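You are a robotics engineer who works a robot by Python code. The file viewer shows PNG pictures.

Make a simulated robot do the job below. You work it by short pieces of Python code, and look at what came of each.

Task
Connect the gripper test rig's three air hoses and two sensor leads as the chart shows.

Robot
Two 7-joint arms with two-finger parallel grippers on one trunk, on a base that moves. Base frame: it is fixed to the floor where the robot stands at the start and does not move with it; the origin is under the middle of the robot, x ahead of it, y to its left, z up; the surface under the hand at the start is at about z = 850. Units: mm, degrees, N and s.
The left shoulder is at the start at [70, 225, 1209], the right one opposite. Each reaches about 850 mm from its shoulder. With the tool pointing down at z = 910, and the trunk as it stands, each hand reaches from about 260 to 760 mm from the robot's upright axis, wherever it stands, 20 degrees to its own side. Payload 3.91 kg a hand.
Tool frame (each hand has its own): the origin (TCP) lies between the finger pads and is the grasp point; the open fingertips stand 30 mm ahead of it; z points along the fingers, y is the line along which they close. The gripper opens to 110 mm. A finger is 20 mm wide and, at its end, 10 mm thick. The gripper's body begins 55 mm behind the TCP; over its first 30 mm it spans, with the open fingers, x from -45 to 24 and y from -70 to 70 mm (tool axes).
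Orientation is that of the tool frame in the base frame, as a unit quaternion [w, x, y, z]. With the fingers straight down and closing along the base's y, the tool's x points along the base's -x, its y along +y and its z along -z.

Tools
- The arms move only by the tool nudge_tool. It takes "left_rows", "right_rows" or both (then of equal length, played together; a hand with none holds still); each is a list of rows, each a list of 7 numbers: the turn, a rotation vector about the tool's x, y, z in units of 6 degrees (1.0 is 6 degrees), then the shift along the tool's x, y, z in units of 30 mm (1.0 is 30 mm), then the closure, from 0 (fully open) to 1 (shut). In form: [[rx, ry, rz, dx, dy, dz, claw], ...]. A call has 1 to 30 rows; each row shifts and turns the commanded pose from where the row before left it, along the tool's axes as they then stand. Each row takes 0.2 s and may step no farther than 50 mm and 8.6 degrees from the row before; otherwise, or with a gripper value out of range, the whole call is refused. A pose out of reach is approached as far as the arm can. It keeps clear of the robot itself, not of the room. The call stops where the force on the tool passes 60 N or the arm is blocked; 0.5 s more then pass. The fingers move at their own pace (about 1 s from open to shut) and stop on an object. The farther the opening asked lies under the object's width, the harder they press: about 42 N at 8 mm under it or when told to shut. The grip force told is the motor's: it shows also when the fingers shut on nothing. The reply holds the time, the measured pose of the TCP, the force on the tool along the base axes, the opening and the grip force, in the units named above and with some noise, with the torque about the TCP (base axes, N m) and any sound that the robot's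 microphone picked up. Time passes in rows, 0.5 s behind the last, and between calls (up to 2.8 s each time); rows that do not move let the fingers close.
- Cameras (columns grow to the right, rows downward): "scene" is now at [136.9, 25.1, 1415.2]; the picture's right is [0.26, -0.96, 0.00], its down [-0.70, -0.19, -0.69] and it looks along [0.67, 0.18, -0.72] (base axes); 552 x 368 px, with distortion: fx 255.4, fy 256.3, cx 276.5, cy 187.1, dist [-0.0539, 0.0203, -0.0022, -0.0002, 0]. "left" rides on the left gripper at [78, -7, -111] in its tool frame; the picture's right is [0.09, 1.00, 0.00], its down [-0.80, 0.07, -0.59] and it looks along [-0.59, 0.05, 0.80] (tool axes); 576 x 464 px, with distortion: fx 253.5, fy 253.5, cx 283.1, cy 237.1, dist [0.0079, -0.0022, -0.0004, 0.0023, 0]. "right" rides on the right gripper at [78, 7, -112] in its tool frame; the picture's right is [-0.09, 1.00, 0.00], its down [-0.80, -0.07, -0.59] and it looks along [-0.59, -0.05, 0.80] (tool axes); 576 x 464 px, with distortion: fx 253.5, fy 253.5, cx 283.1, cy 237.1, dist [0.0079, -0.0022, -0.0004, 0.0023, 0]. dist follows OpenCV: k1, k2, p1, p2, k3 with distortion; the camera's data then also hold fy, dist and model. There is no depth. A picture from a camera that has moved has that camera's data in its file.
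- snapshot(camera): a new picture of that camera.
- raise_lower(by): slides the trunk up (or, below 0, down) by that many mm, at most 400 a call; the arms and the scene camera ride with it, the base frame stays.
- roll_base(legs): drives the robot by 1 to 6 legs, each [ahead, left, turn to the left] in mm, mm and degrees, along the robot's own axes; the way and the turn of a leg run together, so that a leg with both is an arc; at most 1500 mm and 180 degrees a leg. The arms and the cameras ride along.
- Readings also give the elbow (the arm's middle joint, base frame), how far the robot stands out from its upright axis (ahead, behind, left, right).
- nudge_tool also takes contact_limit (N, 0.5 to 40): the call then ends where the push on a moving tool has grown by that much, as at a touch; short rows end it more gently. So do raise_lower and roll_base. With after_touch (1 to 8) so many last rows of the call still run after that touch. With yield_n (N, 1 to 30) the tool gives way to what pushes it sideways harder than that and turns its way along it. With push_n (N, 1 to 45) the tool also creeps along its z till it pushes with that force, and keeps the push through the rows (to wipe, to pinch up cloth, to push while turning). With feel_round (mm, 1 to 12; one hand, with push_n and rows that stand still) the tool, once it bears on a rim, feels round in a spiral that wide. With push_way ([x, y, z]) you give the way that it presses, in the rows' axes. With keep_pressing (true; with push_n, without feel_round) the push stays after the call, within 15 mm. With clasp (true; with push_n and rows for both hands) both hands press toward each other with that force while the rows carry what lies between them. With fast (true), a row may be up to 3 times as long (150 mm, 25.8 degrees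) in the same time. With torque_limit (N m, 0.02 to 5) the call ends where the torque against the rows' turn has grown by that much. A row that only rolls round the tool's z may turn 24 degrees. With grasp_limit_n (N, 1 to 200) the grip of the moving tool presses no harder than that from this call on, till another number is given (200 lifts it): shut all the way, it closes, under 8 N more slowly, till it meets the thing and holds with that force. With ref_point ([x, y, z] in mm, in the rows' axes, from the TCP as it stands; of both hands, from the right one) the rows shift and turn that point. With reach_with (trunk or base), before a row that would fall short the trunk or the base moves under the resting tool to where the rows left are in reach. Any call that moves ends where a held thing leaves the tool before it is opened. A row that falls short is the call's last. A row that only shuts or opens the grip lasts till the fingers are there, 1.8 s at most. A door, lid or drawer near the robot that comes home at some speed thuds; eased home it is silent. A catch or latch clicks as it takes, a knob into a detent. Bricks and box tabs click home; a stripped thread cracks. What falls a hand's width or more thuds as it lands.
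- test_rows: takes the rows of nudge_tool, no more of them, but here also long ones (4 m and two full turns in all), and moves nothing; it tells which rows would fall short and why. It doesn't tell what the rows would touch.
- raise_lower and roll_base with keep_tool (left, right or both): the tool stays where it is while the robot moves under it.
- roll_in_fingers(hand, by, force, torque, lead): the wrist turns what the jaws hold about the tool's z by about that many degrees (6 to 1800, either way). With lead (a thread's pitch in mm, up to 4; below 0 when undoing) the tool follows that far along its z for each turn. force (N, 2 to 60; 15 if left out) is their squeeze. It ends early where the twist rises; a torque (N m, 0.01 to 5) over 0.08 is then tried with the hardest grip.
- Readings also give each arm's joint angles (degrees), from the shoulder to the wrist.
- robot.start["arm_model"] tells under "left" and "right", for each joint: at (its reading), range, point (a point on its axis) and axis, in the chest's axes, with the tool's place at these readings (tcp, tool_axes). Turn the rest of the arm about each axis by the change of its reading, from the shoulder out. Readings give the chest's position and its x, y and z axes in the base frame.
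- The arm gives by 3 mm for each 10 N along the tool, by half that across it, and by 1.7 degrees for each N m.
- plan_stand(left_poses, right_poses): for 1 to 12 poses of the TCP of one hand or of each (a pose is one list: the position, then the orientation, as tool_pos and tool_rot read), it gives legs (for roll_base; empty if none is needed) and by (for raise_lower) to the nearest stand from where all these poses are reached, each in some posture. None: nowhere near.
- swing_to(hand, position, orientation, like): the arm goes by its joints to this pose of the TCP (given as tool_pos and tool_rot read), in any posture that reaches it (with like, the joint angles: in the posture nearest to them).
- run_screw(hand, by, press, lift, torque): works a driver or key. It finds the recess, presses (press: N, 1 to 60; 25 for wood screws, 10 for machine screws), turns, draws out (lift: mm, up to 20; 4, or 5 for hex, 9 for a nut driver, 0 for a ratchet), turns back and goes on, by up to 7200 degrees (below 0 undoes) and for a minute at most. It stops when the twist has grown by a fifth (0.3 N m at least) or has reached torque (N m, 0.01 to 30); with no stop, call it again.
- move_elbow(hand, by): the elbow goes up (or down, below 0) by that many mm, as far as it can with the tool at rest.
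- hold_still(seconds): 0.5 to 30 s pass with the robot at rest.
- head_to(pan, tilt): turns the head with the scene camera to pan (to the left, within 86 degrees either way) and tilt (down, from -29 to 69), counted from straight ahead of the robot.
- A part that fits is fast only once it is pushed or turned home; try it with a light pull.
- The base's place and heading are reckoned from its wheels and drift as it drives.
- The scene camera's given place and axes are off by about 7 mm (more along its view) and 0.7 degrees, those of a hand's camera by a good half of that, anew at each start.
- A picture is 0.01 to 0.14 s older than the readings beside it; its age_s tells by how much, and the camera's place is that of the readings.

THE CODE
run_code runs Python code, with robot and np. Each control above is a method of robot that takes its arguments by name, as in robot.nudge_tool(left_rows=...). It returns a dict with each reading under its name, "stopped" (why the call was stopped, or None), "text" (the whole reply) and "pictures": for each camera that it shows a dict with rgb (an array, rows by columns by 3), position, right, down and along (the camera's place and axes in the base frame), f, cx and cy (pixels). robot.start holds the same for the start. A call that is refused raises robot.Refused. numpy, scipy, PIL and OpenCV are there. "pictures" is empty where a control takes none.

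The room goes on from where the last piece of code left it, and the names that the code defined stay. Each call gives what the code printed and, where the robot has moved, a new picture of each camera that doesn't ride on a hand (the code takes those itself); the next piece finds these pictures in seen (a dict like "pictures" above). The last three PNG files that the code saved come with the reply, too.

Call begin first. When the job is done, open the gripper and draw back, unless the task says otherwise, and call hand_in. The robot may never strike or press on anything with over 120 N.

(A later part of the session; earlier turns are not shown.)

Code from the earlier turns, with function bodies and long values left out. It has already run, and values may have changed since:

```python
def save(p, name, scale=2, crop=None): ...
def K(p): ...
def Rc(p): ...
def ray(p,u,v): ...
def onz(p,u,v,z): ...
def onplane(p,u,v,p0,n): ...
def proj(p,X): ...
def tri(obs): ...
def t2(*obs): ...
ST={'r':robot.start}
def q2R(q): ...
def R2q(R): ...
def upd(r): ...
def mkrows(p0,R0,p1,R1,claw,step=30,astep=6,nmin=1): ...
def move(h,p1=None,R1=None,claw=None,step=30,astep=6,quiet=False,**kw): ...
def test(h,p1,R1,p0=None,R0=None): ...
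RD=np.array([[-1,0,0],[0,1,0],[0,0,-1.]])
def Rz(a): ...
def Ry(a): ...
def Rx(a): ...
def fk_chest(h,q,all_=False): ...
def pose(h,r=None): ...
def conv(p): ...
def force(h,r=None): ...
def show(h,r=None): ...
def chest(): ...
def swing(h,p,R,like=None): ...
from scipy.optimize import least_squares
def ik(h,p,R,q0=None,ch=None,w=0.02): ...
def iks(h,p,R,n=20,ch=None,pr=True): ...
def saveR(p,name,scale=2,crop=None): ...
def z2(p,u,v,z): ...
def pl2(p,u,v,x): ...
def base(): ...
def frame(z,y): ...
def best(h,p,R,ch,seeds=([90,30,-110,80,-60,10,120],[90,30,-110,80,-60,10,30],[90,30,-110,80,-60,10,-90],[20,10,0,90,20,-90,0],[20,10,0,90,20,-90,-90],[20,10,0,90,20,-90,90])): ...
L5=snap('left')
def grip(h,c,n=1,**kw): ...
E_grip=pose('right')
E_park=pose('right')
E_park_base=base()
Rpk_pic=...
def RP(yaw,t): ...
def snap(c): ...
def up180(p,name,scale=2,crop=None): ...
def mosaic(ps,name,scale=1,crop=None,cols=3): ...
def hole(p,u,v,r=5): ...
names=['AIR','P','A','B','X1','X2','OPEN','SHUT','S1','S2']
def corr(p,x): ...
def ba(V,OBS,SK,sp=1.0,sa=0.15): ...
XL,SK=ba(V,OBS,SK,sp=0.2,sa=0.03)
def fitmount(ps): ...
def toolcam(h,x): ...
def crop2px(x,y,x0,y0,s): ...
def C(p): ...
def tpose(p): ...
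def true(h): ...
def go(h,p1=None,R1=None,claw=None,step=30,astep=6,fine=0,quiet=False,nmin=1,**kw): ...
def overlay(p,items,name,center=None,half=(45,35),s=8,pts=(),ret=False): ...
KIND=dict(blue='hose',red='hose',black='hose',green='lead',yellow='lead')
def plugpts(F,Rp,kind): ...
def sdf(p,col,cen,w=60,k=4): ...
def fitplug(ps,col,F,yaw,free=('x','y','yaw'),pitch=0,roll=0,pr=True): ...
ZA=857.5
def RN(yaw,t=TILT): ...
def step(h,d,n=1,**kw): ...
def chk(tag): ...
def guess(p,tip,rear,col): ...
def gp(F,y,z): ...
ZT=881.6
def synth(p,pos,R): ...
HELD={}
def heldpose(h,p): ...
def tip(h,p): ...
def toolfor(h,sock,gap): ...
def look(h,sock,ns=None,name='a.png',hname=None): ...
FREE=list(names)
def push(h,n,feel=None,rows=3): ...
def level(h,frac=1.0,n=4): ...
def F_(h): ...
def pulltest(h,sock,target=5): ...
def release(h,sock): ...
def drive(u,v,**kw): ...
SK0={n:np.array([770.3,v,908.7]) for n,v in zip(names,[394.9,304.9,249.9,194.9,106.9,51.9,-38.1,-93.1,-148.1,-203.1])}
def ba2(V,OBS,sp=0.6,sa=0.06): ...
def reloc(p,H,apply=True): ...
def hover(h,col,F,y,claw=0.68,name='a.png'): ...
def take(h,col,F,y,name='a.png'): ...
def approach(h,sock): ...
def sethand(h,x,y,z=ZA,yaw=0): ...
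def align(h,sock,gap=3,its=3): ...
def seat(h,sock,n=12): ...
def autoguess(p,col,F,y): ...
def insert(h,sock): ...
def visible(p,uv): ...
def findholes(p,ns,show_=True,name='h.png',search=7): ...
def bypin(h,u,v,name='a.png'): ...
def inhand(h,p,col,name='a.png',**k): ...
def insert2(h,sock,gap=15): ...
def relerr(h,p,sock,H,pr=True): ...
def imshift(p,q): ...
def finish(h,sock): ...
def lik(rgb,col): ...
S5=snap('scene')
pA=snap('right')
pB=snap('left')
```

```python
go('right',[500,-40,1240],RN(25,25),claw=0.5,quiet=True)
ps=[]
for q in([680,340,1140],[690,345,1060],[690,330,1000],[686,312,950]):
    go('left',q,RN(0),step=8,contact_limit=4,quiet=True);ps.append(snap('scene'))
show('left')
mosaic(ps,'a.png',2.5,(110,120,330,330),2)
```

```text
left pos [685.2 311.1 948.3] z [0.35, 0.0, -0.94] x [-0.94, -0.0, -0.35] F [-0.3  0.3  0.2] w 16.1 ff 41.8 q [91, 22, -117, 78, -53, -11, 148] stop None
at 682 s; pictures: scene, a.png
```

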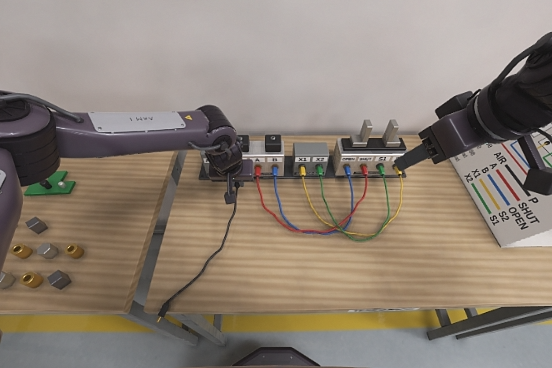

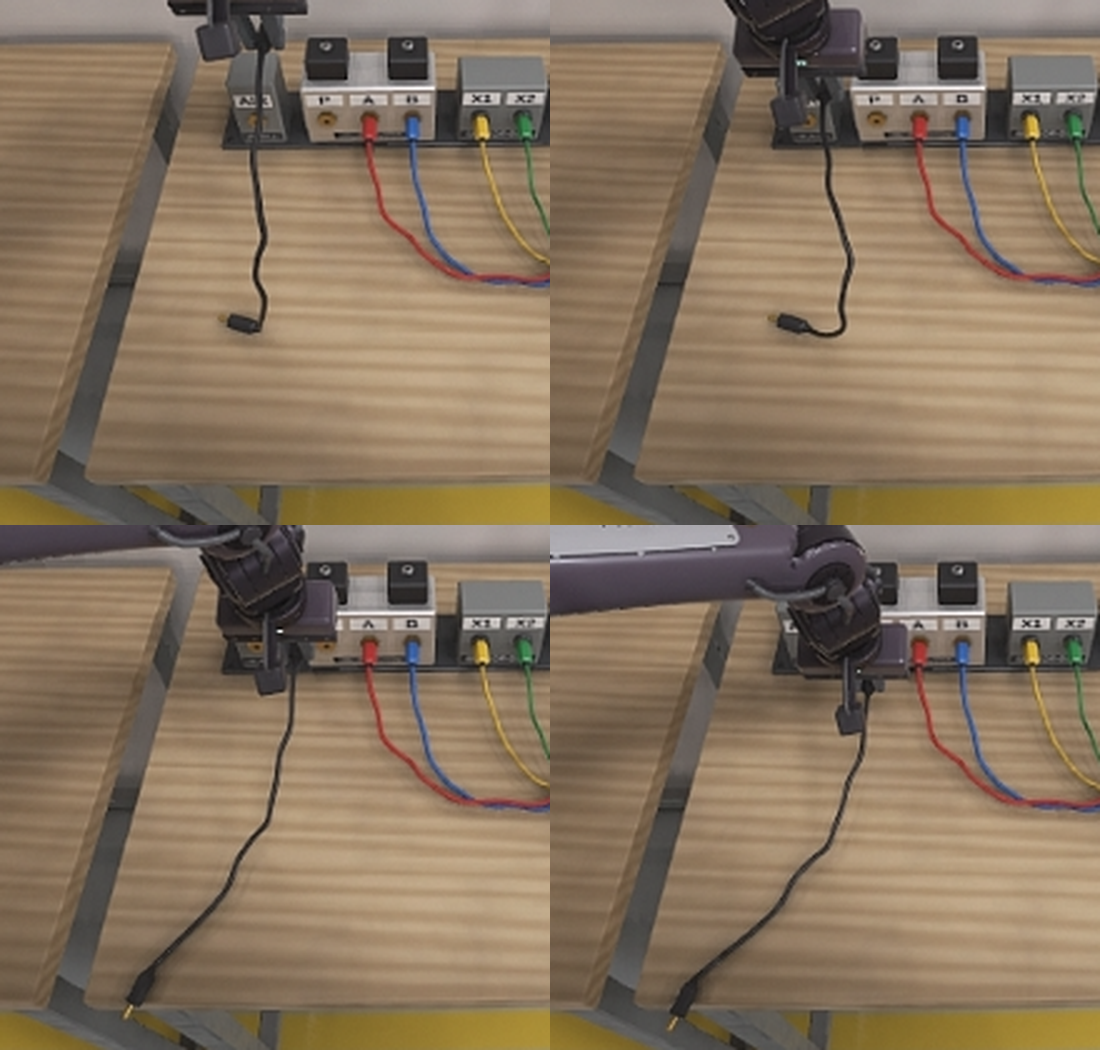

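```python
e=approach('left','P')
insert2('left','P')
```

```text
left pos [714.2 307.4 931.7] z [0.34, -0.0, -0.94] x [-0.94, -0.0, -0.34] F [-1.4  0.6 -0.2] w 16.1 ff 41.6 q [89, 17, -118, 68, -51, -7, 144] stop None
    true [715.  307.6 933.1] target [715.2 308.5 932.4]
rig shift [-0.61, 0.23, 0.91, 0.2, 0.0] maxres 0.02 hole - tip [13.36, 1.14, -0.08]
rig shift [-0.44, 0.33, 0.82, 0.19, 0.01] maxres 0.01 hole - tip [13.45, 1.29, -0.14]
  used ['AIR', 'P']
crop origin 237 184 scale 7
rig shift [-1.04, -0.08, -1.11, 0.25, -0.04] maxres 0.04 hole - tip [14.98, -0.03, -1.52]
  used ['AIR', 'P']
crop origin 237 184 scale 7
rig shift [-1.13, 1.44, -0.42, 0.2, -0.0] maxres 0.01 hole - tip [6.7, 1.87, -0.61]
  used ['AIR']
crop origin 237 184 scale 7
left pos [733.2 309.8 933.9] z [0.34, -0.01, -0.94] x [-0.94, -0.0, -0.34] F [ 1.3 -0.4 -0.7] w 16.1 ff 42.2 q [88, 15, -118, 62, -51, -5, 141] stop stopped in row 12 (left hand): the force on the tool changed by as much as was asked; the commanded pose now lies on the row's line, as far along as the tool got
rig shift [-0.49, 0.74, -0.02, 0.19, -0.0] maxres 0.01 hole - tip [-4.29, 0.72, -1.47]
  used ['AIR']
crop origin 237 184 scale 7
at 691 s; pictures: scene, h.png, a.png, b.png
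```

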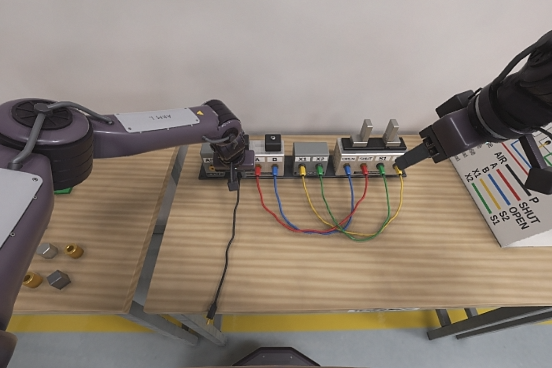

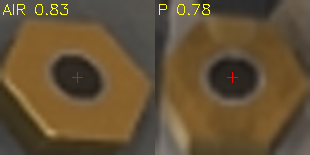

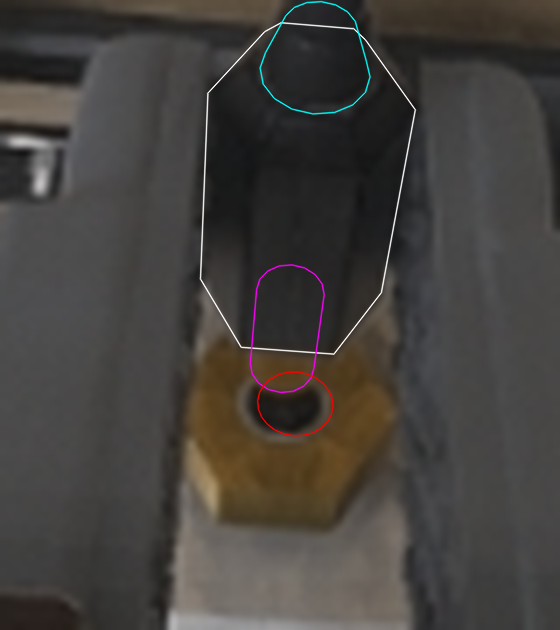

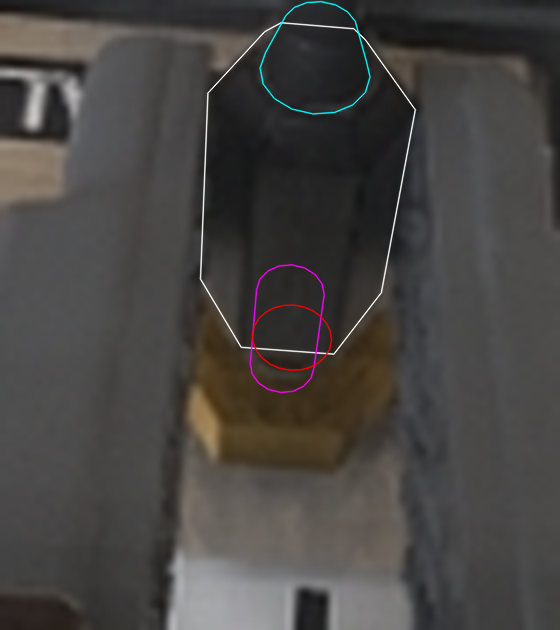

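```python
ok=seat('left','P')
```

```text
left pos [741.  310.8 934.9] z [0.29, -0.02, -0.96] x [-0.96, -0.01, -0.29] F [-7.5  1.7 -0.3] w 16.1 ff 42.4 q [85, 13, -113, 54, -55, -1, 136] stop None
   >> ["left joints allow a turn about the tool's z of: [330.0, -190.0]", 'the left tool went since the first touch: [5.2, 2.1, 1.7]']
rig shift [-0.87, 0.65, -0.51, 0.2, -0.0] maxres 0.01 hole - tip [-9.94, 1.01, -1.37]
  used ['AIR']
left pos [740.5 308.7 932.8] z [0.34, 0.01, -0.94] x [-0.94, -0.0, -0.34] F [-5.9  1.  -2.6] w 16.1 ff 41.5 q [85, 14, -114, 58, -53, -6, 138] stop None
rig shift [-0.39, 1.67, 0.97, 0.19, 0.01] maxres 0.01 hole - tip [-10.69, 0.62, -1.29]
  used ['AIR']
left pos [740.7 308.9 934.5] z [0.34, 0.02, -0.94] x [-0.94, 0.0, -0.34] F [-21.6   3.6   3.6] w 16.1 ff 41.8 q [85, 12, -114, 54, -54, -5, 137] stop None
   >> heard: snap
rig shift [-0.02, -0.22, -0.23, 0.18, -0.0] maxres 0.00 hole - tip [-12.33, 0.78, -1.27]
  used ['AIR']
crop origin 237 184 scale 7
at 712 s; pictures: scene, a.png
```

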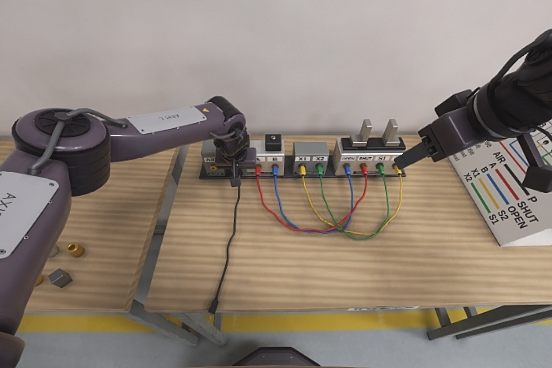

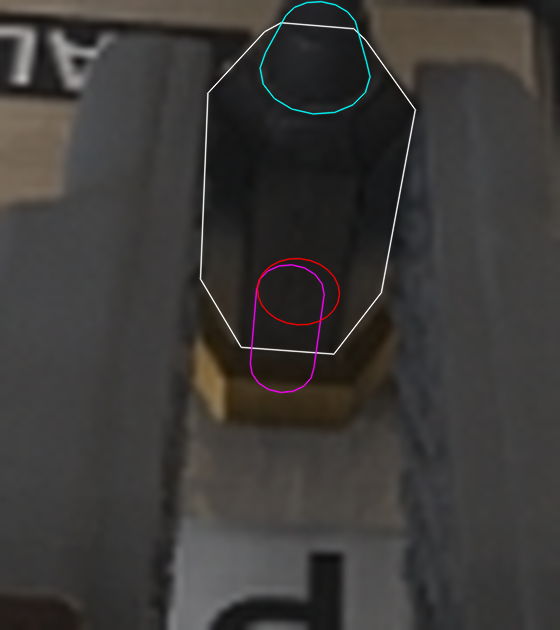

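```python
if finish('left','P'):
    go('left',[640,380,1080],RN(-10,20),claw=0.5,quiet=True)
    go('left',[540,520,1200],RN(-20,20),claw=0.5)
    r=upd(robot.head_to(pan=45,tilt=35))
    S5=snap('scene');save(S5,'b.png',2)
```

```text
left pos [740.7 308.9 934.5] z [0.34, 0.02, -0.94] x [-0.94, 0.0, -0.34] F [-21.6   3.6   3.6] w 16.1 ff 41.8 q [85, 12, -114, 54, -54, -5, 137] stop None
   >> heard: snap
shift by pressing px [0.019999999552965164, 0.009999999776482582]
pull [ 4.9  2.3 -4.2]
rig shift [-1.26, 2.2, 0.2, 0.21, 0.0] maxres 0.01 hole - tip [-12.74, 0.41, -1.08]
  used ['AIR']
shift by pulling px [-0.25, 0.44999998807907104] (0.75 px a mm)
before opening [ 4.3  2.7 -3.9]
left pos [740.9 308.5 932.7] z [0.35, 0.01, -0.94] x [-0.94, -0.0, -0.35] F [-0.6  0.7 -0.4] w 33.4 ff 0.0 q [85, 14, -113, 58, -53, -7, 138] stop None
left pos [716.  307.7 974.1] z [0.35, 0.01, -0.93] x [-0.93, -0.0, -0.35] F [0.2 0.2 0.1] w 33.4 ff 0.0 q [90, 20, -110, 71, -59, -11, 142] stop None
    true [715.7 308.6 974.4] target [717.  307.9 974.8]
left pos [ 542.   519.6 1196.8] z [0.33, -0.12, -0.94] x [-0.88, 0.32, -0.35] F [-1.1 -0.7  0.5] w 55.6 ff 0.1 q [129, 77, -109, 118, -84, 9, 113] stop None
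    true [ 541.3  520.1 1196.2] target [ 540.  520. 1200.]
at 730 s; pictures: scene, a.png, b.png
```

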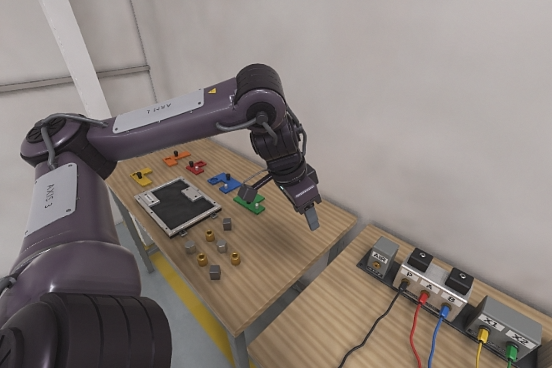

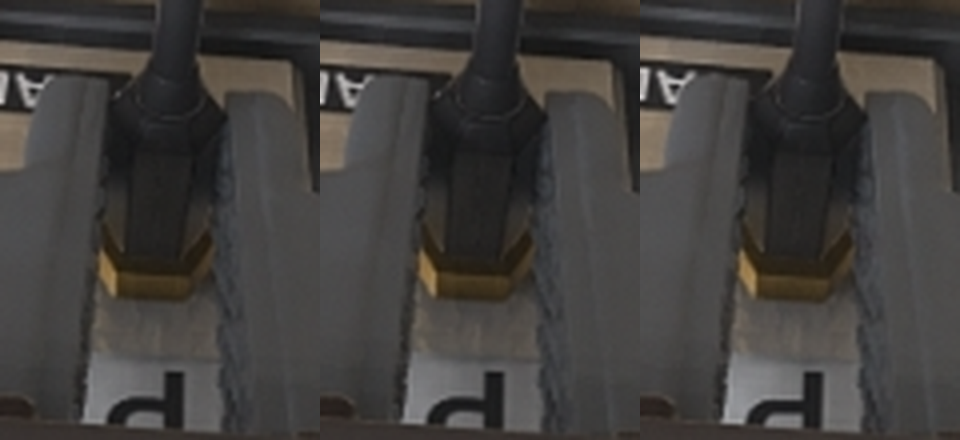

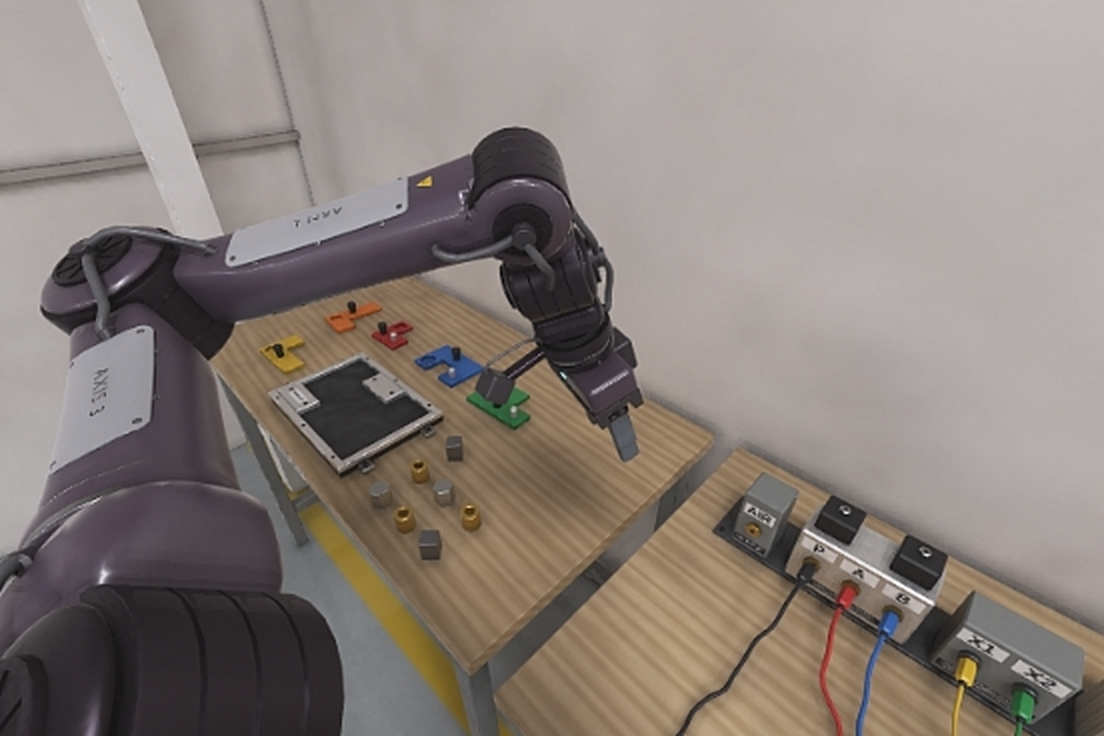

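```python
drive(68,535)
r=upd(robot.head_to(pan=-10,tilt=55))
S5=snap('scene');save(S5,'b.png',2)
go('right',[600,370,1080],RN(5,20),claw=0.2,quiet=True)
go('right',[680,395,975],RN(0,28),claw=0.2)
p=snap('right');H=findholes(p,FREE,search=12);print(H);ry=ST['rigyaw']
if H['AIR'][1]>0.4: reloc(p,H);ST['rigyaw']=ry
```

```text
base [ 64.1 540.3  -0.1] None
right pos [680.1 396.  975.8] z [0.47, -0.01, -0.88] x [-0.88, -0.0, -0.47] F [-0.8 -0.1 -0.4] w 87.9 ff 0.0 q [95, 28, -119, 86, -49, -18, 146] stop None
    true [679.9 396.1 974.2] target [680. 395. 975.]
{'AIR': (array([288.6, 208.8]), np.float64(0.7214954625201571))}
rig offset [-5.9, 2.05, -0.01, 0.0] res px [-0.0, 0.0]
at 738 s; pictures: scene, b.png, h.png
```

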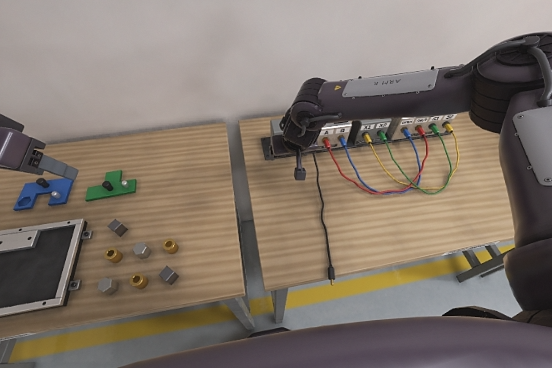

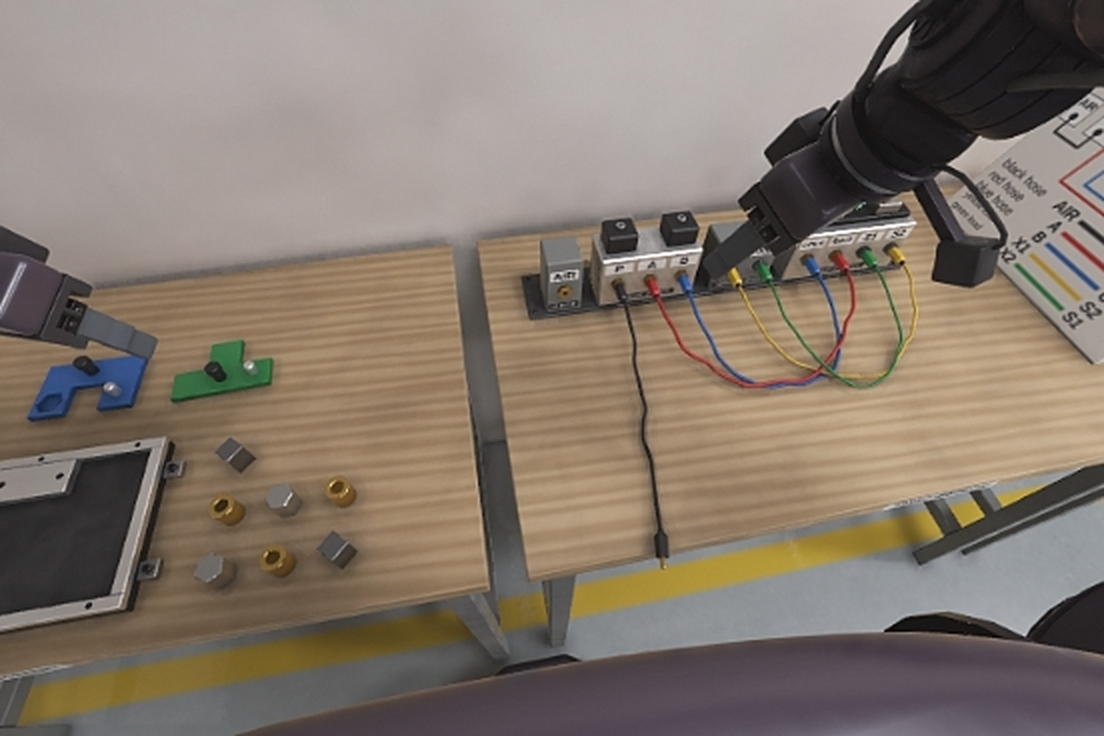

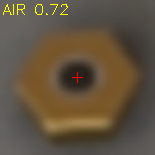

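```python
F,y=guess(S5,(664/2,570/2),(660/2,529/2),'black');print(F,y)
if y<0: y+=360
go('right',[560,350,1020],RN(80),claw=0.68,quiet=True)
r=test('right',gp(F,y,960),RN(y))
if 'every row' in r['text']:
    go('right',gp(F,y,960),RN(y))
    pA=snap('right');save(pA,'a.png',3,(180,50,400,250))
```

```text
[342.9 355.3 857.5] 168.76315668059718
every row is in reach
right pos [367.1 349.9 961. ] z [-0.34, 0.07, -0.94] x [0.92, -0.18, -0.34] F [-0.1  0.3  1. ] w 34.9 ff 0.0 q [99, 48, -125, 120, -66, 11, -11] stop None
    true [366.9 347.4 959.8] target [366.9 350.5 960. ]
at 745 s; pictures: scene, a.png
```

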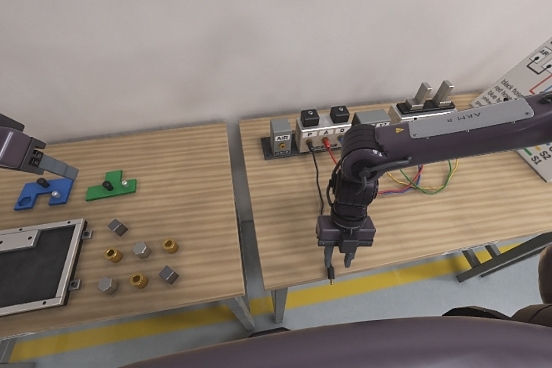

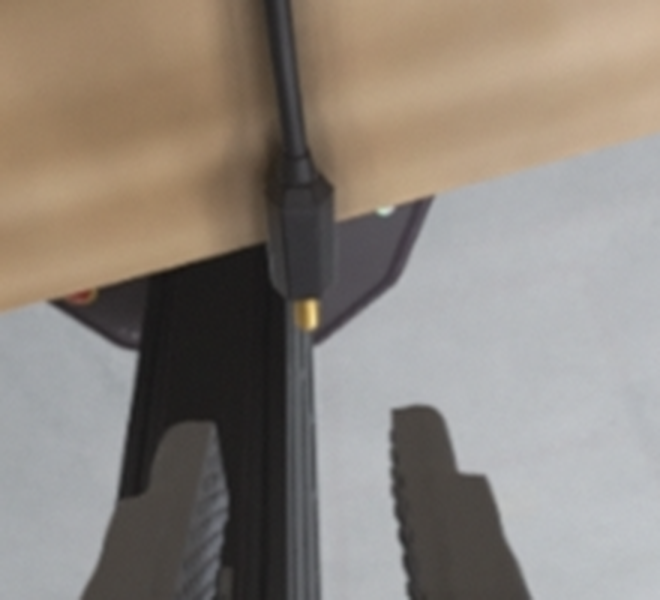

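```python
def manual(p,pin,junc,col,F,y):
    c=C(p);k=KIND[col]
    def f(x):
        d=plugpts(np.array([x[0],x[1],ZA]),Rz(x[2]),k);uv=proj(c,np.vstack([d['p1'],d['p2']]));j=proj(c,d['c1']).mean(0)
        return [uv[:,0].mean()-pin[0],uv[:,1].max()-pin[1],j[0]-junc[0],(j[1]-junc[1])*.3]
    s=least_squares(f,[F[0],F[1],y]);print(s.x,np.round(s.fun,2).tolist());return np.array([s.x[0],s.x[1],ZA]),s.x[2]
F,y=manual(pA,crop2px(307,330,180,50,3),crop2px(295,150,180,50,3),'black',F,y)
overlay(pA,[(F,Rz(y),'hose')],'b.png',half=(50,45),s=6)
go('right',gp(F,y,905),RN(y),step=15,contact_limit=4)
pB=snap('right');overlay(pB,[(F,Rz(y),'hose')],'a.png',half=(50,45),s=6)
print('edge',onz(C(pA),*crop2px(200,260,180,50,3),850),onz(C(pA),*crop2px(400,205,180,50,3),850))
```

```text
[346.  352.4 167.6] [-0.02, -0.34, 0.02, 0.75]
crop origin 230 90 scale 6
right pos [369.7 351.1 906.3] z [-0.33, 0.08, -0.94] x [0.92, -0.2, -0.34] F [-0.9  0.3 -0.6] w 34.9 ff 0.0 q [91, 44, -127, 113, -60, 7, -13] stop None
    true [368.1 349.6 906.1] target [370.  347.1 905. ]
crop origin 235 139 scale 6
edge [356.5 379.7 850. ] [356.7 322.8 850. ]
at 748 s; pictures: scene, b.png, a.png
```

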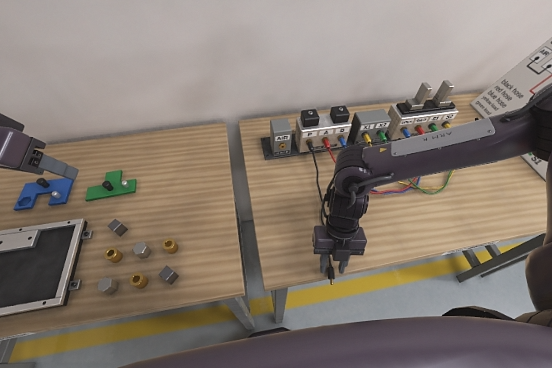

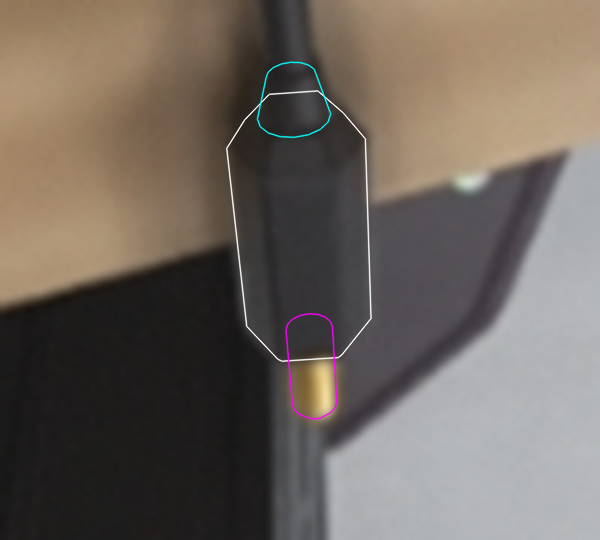

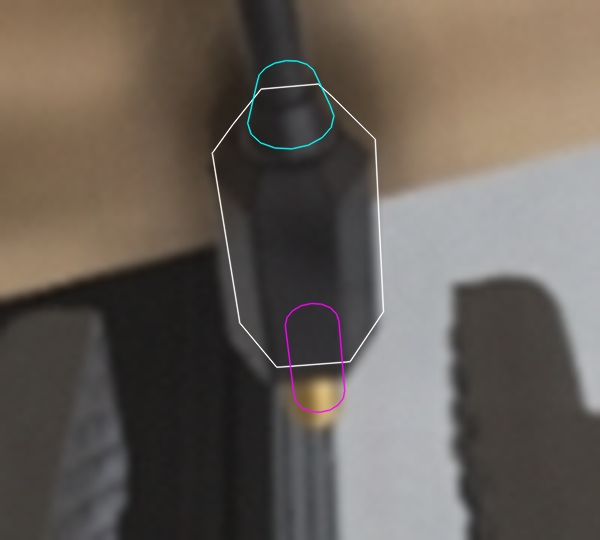

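```python
F2,y2=manual(pB,crop2px(316,430,235,139,6),crop2px(285,100,235,139,6),'black',F,y)
F=0.7*F2+0.3*F;y=0.5*(y+y2)
take('right','black',F,y,name=None)
go('right',[400,375,935],RN(150),step=10,astep=4)
HELD['right']['pic']=snap('right')
q=synth(HELD['right']['pic'],[0,0,ZT],RN(0));overlay(q,[(np.array([24.5,-0.9,ZA]),np.eye(3),'hose')],'a.png',half=(40,45),s=7)
```

```text
[342.9 353.6 167.3] [-0.01, -0.16, 0.01, 0.34]
touch True [368.2 346.3 881. ]
right pos [369.4 346.8 882.4] z [-0.34, 0.08, -0.94] x [0.91, -0.21, -0.34] F [ 0.4 -0.3  1.9] w 16.5 ff 41.6 q [85, 44, -125, 109, -60, 4, -16] stop None
right pos [368.5 348.1 910.7] z [-0.34, 0.08, -0.94] x [0.91, -0.21, -0.34] F [-0.1  0.3  0.4] w 16.5 ff 42.0 q [88, 47, -123, 113, -63, 6, -14] stop None
black {'x': 24.18} med res 8.81 px
right pos [397.2 377.1 935.1] z [-0.3, 0.17, -0.94] x [0.81, -0.47, -0.34] F [-0.9 -0.4  0.2] w 16.5 ff 42.0 q [88, 47, -117, 112, -63, 8, 3] stop None
    true [397.1 377.1 933.9] target [400. 375. 935.]
crop origin 242 169 scale 7
at 755 s; pictures: scene, a.png
```

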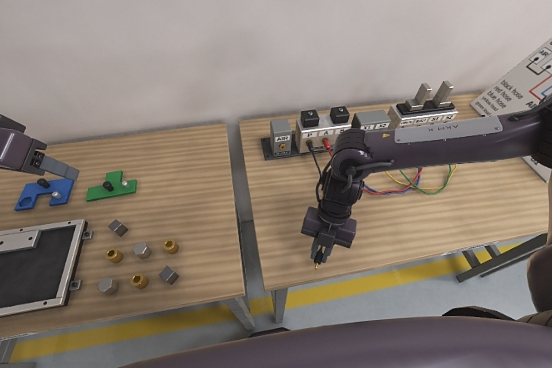

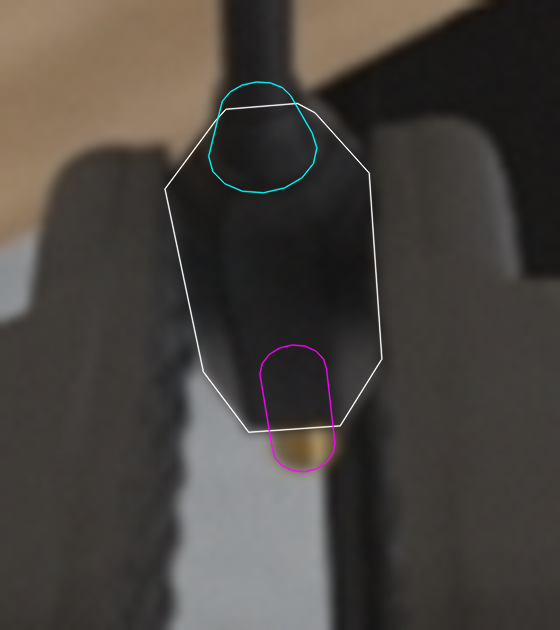

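```python
sethand('right',24.3,-0.85)
for q,yw in[([470,450,945],105),([570,475,945],50),([650,425,940],10)]:
    r=go('right',q,RN(yw),step=12,astep=4,quiet=True);print(force('right'),r['stopped'])
e=approach('right','AIR')
```

```text
[-1.2  0.3  0.4] None
[-0.2 -0.3 -0.3] None
[ 0.2  0.6 -0.8] None
right pos [712.2 398.8 932.3] z [0.34, 0.01, -0.94] x [-0.94, -0.0, -0.34] F [0.9 0.4 0. ] w 16.5 ff 41.4 q [76, 23, -93, 62, -59, -20, 124] stop None
    true [710.6 399.9 932.7] target [712.1 397.6 932.8]
rig shift [-0.35, 1.19, -0.67, 0.18, 0.0] maxres 0.01 hole - tip [15.17, -1.15, -0.56]
at 767 s; pictures: scene, b.png, h.png
```

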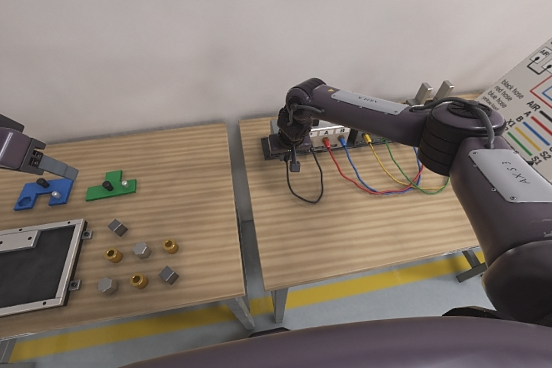

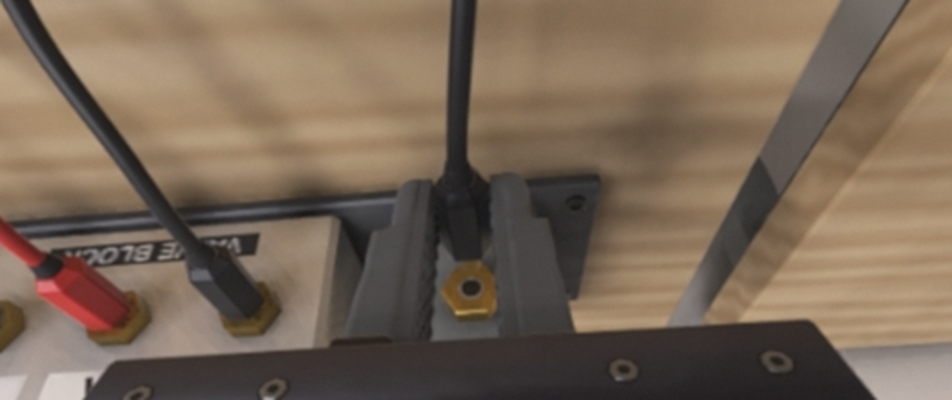

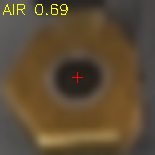

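```python
insert2('right','AIR')
```

```text
rig shift [-0.35, 1.24, -0.68, 0.18, -0.0] maxres 0.01 hole - tip [15.17, -1.1, -0.57]
  used ['AIR']
crop origin 244 180 scale 7
rig shift [-0.22, 0.39, -0.39, 0.18, -0.0] maxres 0.00 hole - tip [14.33, -0.3, -0.25]
  used ['AIR']
crop origin 244 180 scale 7
rig shift [1.25, 0.86, 1.97, 0.18, 0.0] maxres 0.02 hole - tip [4.05, 1.58, 0.94]
  used ['AIR']
crop origin 244 180 scale 7
right pos [731.4 397.8 934. ] z [0.34, 0.0, -0.94] x [-0.94, -0.0, -0.34] F [ 0.3 -0.4 -1.3] w 16.5 ff 42.0 q [76, 20, -93, 55, -59, -17, 120] stop stopped in row 12 (right hand): the force on the tool changed by as much as was asked; the commanded pose now lies on the row's line, as far along as the tool got
no holes; by readings hole - tip [-6.   0.9 -0.5]
  used []
crop origin 244 180 scale 7
at 772 s; pictures: scene, a.png, b.png
```

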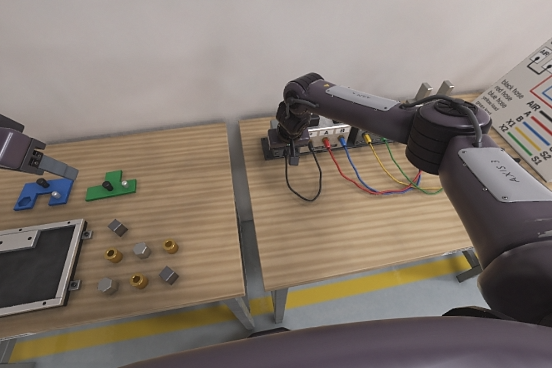

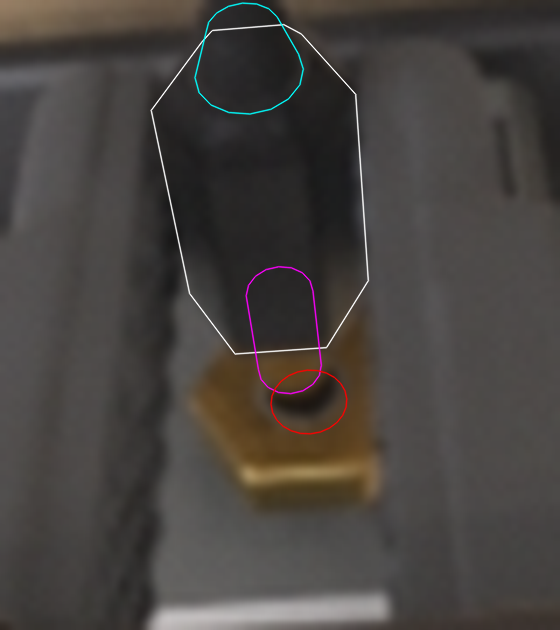

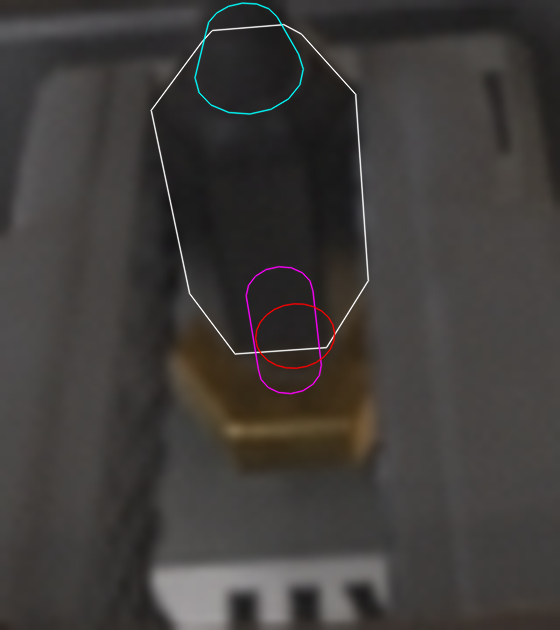

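```python
ok=seat('right','AIR')
```

```text
right pos [738.2 398.7 935.6] z [0.29, -0.04, -0.95] x [-0.96, -0.02, -0.29] F [-6.6  0.6 -4.1] w 16.5 ff 42.4 q [76, 14, -91, 45, -63, -17, 116] stop None
   >> ["right joints allow a turn about the tool's z of: [210.0, -320.0]", 'the right tool went since the first touch: [5.2, 2.9, 1.7]']
no holes; by readings hole - tip [-11.4  -0.2  -0.8]
  used []
right pos [738.4 398.7 933.9] z [0.34, 0.01, -0.94] x [-0.94, 0.0, -0.34] F [-5.   0.6 -3.4] w 16.5 ff 41.9 q [75, 19, -90, 52, -59, -18, 118] stop None
   >> heard: snap
no holes; by readings hole - tip [-12.4  -0.4  -0.7]
  used []
right pos [738.8 397.7 934.6] z [0.33, 0.01, -0.94] x [-0.94, 0.0, -0.33] F [-20.6  -0.3  -0.3] w 16.5 ff 41.9 q [75, 17, -90, 48, -59, -17, 116] stop None
no holes; by readings hole - tip [-13.6   0.1  -0.1]
  used []
crop origin 244 180 scale 7
at 793 s; pictures: scene, a.png
```

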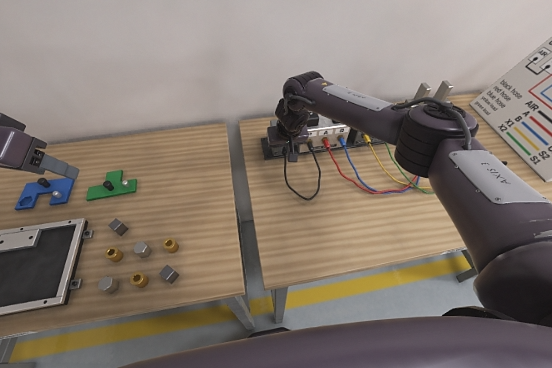

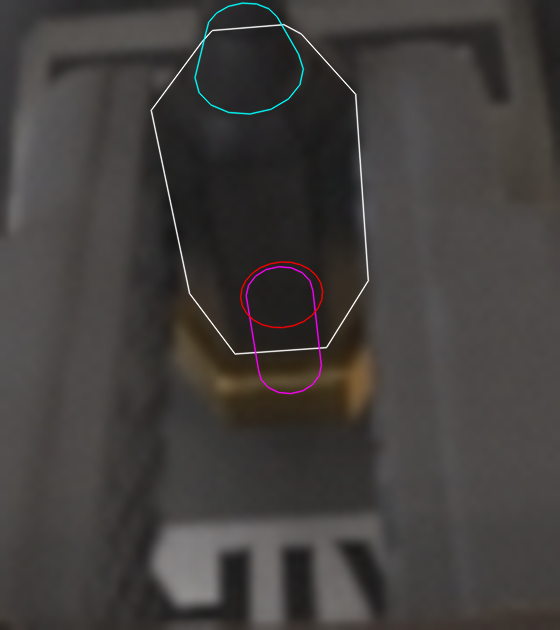

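```python
if finish('right','AIR'):
    go('right',[690,330,1060],RN(30,15),claw=0.7,quiet=True)
    go('right',[725,290,1060],RN(80,0),claw=0.7,contact_limit=4)
    p=snap('right');save(p,'b.png',3,(110,0,460,230))
    go('right',[520,280,1240],RN(25,25),claw=0.5,quiet=True)
    drive(72,20)
    r=upd(robot.head_to(pan=0,tilt=52))
    S5=snap('scene');save(S5,'c.png',2)
```

```text
right pos [738.8 397.7 934.6] z [0.33, 0.01, -0.94] x [-0.94, 0.0, -0.33] F [-20.6  -0.3  -0.3] w 16.5 ff 41.9 q [75, 17, -90, 48, -59, -17, 116] stop None
shift by pressing px [0.009999999776482582, -0.0]
pull [ 4.3  2.2 -6.8]
no holes; by readings hole - tip [-12.8  -0.2  -1.5]
  used []
shift by pulling px [0.25, 0.1899999976158142] (0.75 px a mm)
before opening [ 0.6  3.3 -5. ]
right pos [739.2 397.9 934.1] z [0.36, 0.01, -0.93] x [-0.93, 0.0, -0.36] F [-0.6  0.1  0.7] w 33.3 ff 0.1 q [74, 19, -89, 53, -58, -19, 118] stop None
right pos [713.4 397.2 977.8] z [0.36, 0.01, -0.93] x [-0.93, 0.0, -0.36] F [ 0.2 -0.2  0.5] w 33.3 ff 0.1 q [76, 26, -86, 66, -66, -23, 124] stop None
    true [712.9 396.6 976.7] target [715.1 397.6 976.2]
right pos [ 725.1  290.6 1063.3] z [-0.0, -0.0, -1.0] x [-0.17, -0.99, 0.0] F [ 1.3  0.2 -0.1] w 33.3 ff 0.1 q [99, 12, -127, 34, -76, 33, 33] stop None
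    true [ 724.7  289.9 1062.2] target [ 725.  290. 1060.]
base [75.4 19.6  0.5] None
at 819 s; pictures: scene, a.png, b.png, c.png
```

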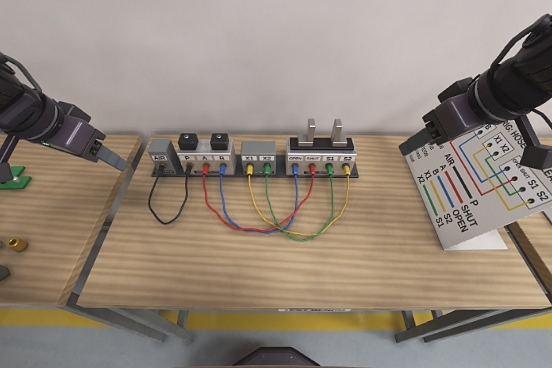

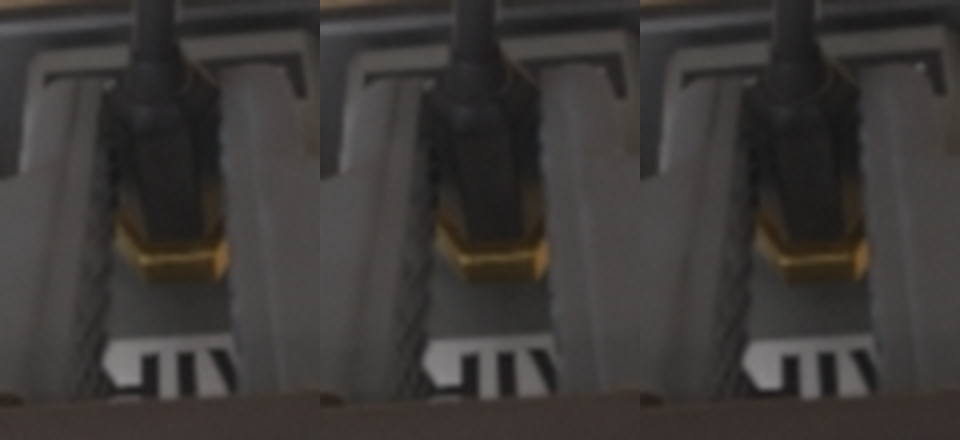

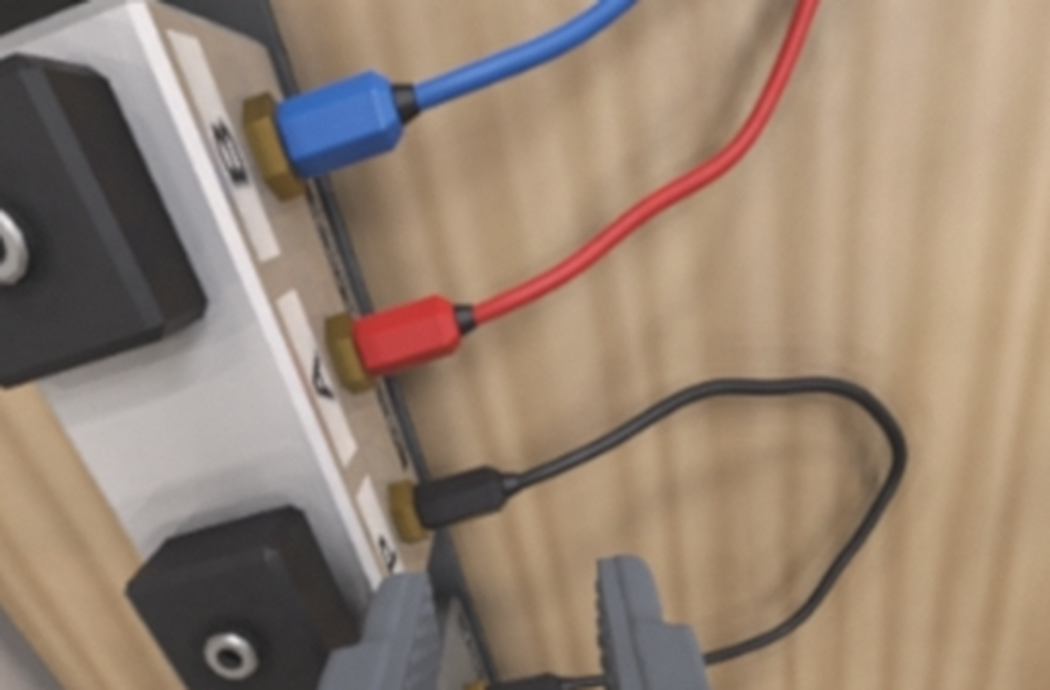

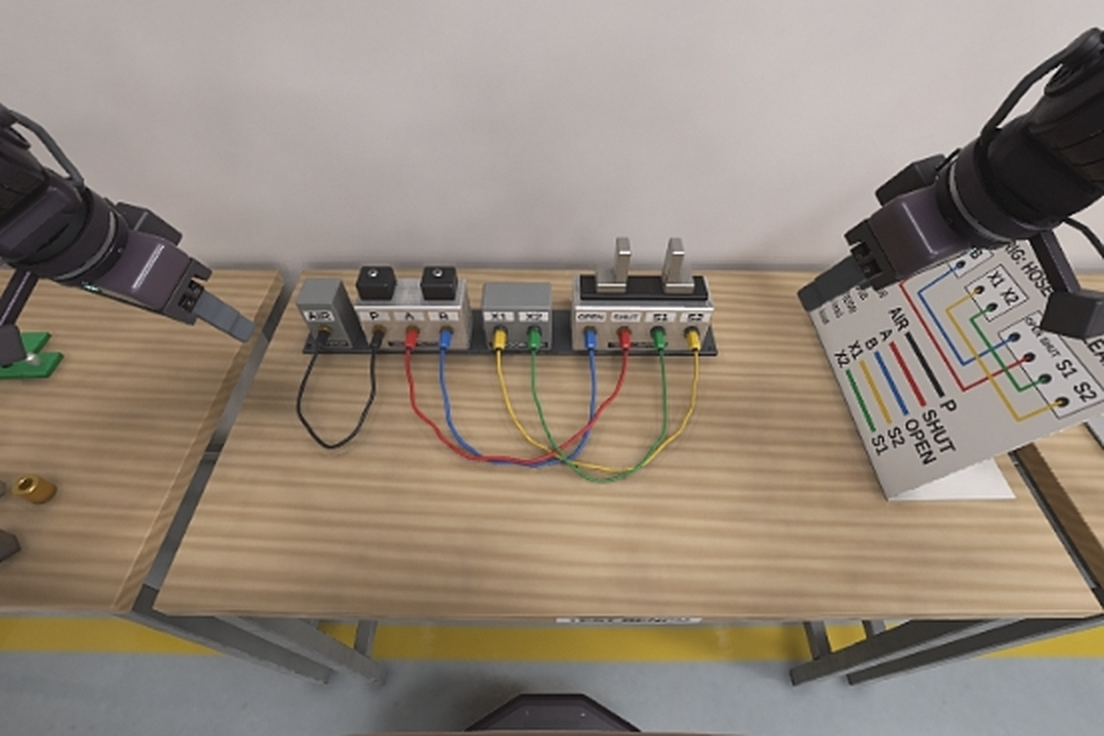

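```python
# the easel's first place, in the rig's own frame
keep={n:SK[n].copy() for n in names}
for n in names: SK[n]=SK0[n].copy()
H=findholes(L5,['AIR','P','A','B','X1','X2'],search=4);x=reloc(L5,H,apply=False)
cen=np.mean([SK0[n] for n in H],0)
def torig(X,x,cen): return Rz(-x[3])@(X-cen-x[:3])+cen
c=C(L5)
E0=dict(BL=torig(z2(c,404,74,851),x,cen),BR=torig(z2(c,30,207,851),x,cen),footBL=torig(z2(c,491,283,853),x,cen),grip=torig(E_grip[0],x,cen))
print(E0)
SK.update(keep)
r=upd(robot.raise_lower(by=80))
drive(78,-426)
print(E_park[0],E_park_base)
pre=E_park[0]-E_park[1][:,2]*90
go('right',[600,-680,1290],Rz(25)@Ry(-30)@RD,claw=0.45,quiet=True)
r=test('right',pre,E_park[1])
if 'every row' in r['text']:
    go('right',pre,E_park[1],claw=0.45,step=20,contact_limit=5)
    pA=snap('right');save(pA,'a.png',1.5)
    print(proj(C(pA),[E_park[0],E_park[0]+[-100,0,0],E_park[0]+[150,0,0]])*1.5)
```

```text
rig offset [5.99, -2.99, -0.05, 0.1] res px [-0.01, -0.07, -0.04, 0.07, 0.01, 0.02, 0.15, 0.06, -0.0, -0.11, -0.11, 0.04]
{'BL': array([486. , 120.4, 851. ]), 'BR': array([ 485.8, -302.1,  851. ]), 'footBL': array([677.5, 121. , 853. ]), 'grip': array([ 635.8,  -83.3, 1112. ])}
base [  83.2 -424.9    1. ] None
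[ 727.  -605.3 1111.1] [  77.7 -426.7    0.5]
every row is in reach
right pos [ 683.9 -641.9 1180.3] z [0.5, 0.44, -0.74] x [-0.87, 0.25, -0.43] F [ 0.6 -1.5 -0.7] w 60.3 ff 0.1 q [105, 63, -116, 101, -34, 5, 140] stop None
    true [ 683.1 -642.7 1180.6] target [ 682.  -644.4 1178.5]
[[418.6 249.2]
 [391.6  39.6]
 [432.5 355.5]]
at 831 s; pictures: scene, h.png, a.png
```

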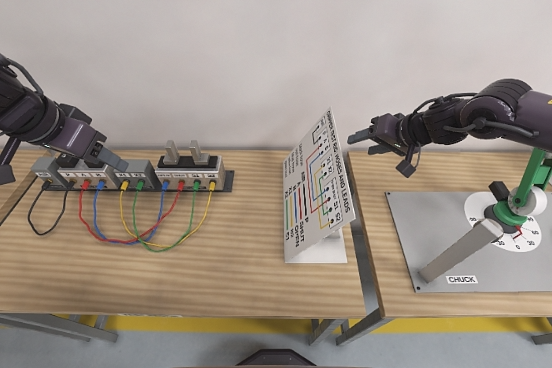

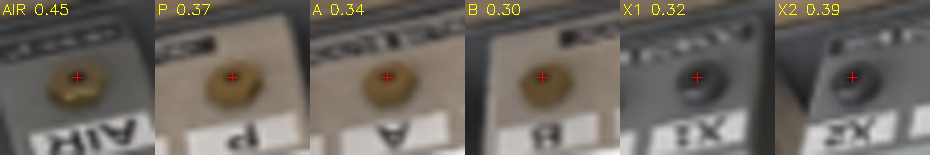

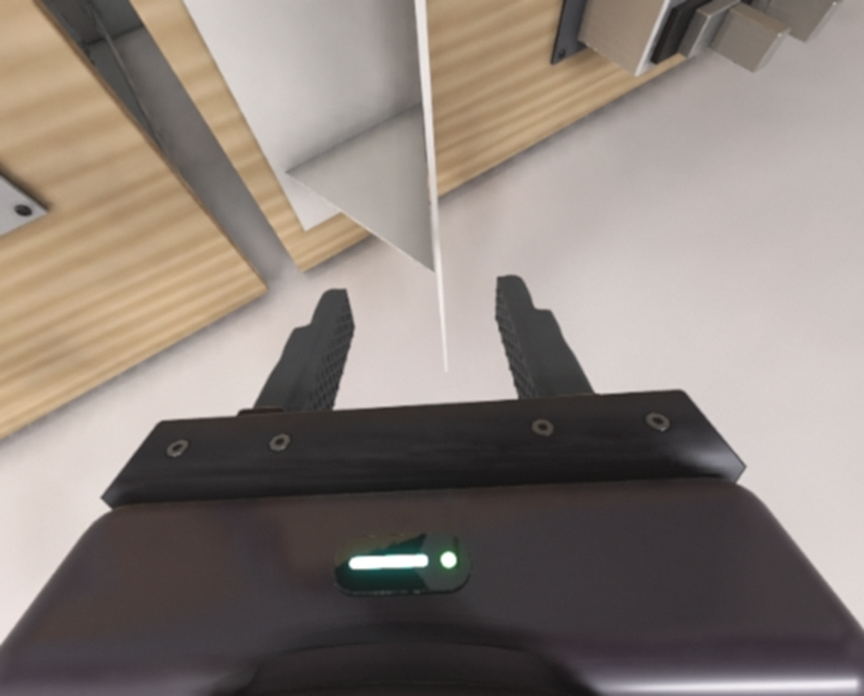

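```python
Rpk_pic['cam']='right'
ds=[]
for a,b in[((279,263),(305,229)),((250,201),(287,173))]:
    A=onz(C(Rpk_pic),a[0]/1.5,a[1]/1.5,853);B=onz(C(pA),b[0]/1.5,b[1]/1.5,853);print(A,B,B-A);ds.append(B-A)
d=np.mean(ds,0)
tgt=E_park[0]+d
go('right',tgt-E_park[1][:,2]*60,E_park[1],step=10,contact_limit=4,quiet=True)
go('right',tgt,E_park[1],step=10,contact_limit=4)
grip('right',0.6,2)
pA=snap('right');mosaic([Rpk_pic,pA],'a.png',1.5,(130,0,450,280),2)
```

```text
[ 927.4 -645.8  853. ] [ 927.8 -633.8  853. ] [ 0.4 12.   0. ]
[ 845.9 -635.7  853. ] [ 847.9 -623.4  853. ] [ 2.  12.2  0. ]
right pos [ 729.5 -594.4 1110.1] z [0.5, 0.43, -0.75] x [-0.87, 0.25, -0.43] F [-0.3  1.1  0.2] w 60.3 ff 0.1 q [97, 48, -118, 88, -26, 3, 143] stop None
    true [ 727.3 -594.3 1109.4] target [ 728.2 -593.2 1111.1]
right pos [ 730.  -595.4 1109.6] z [0.5, 0.44, -0.75] x [-0.87, 0.25, -0.43] F [-0.1 -0.1  0.1] w 44.3 ff 0.0 q [96, 48, -118, 88, -25, 4, 143] stop None
at 837 s; pictures: scene, a.png
```

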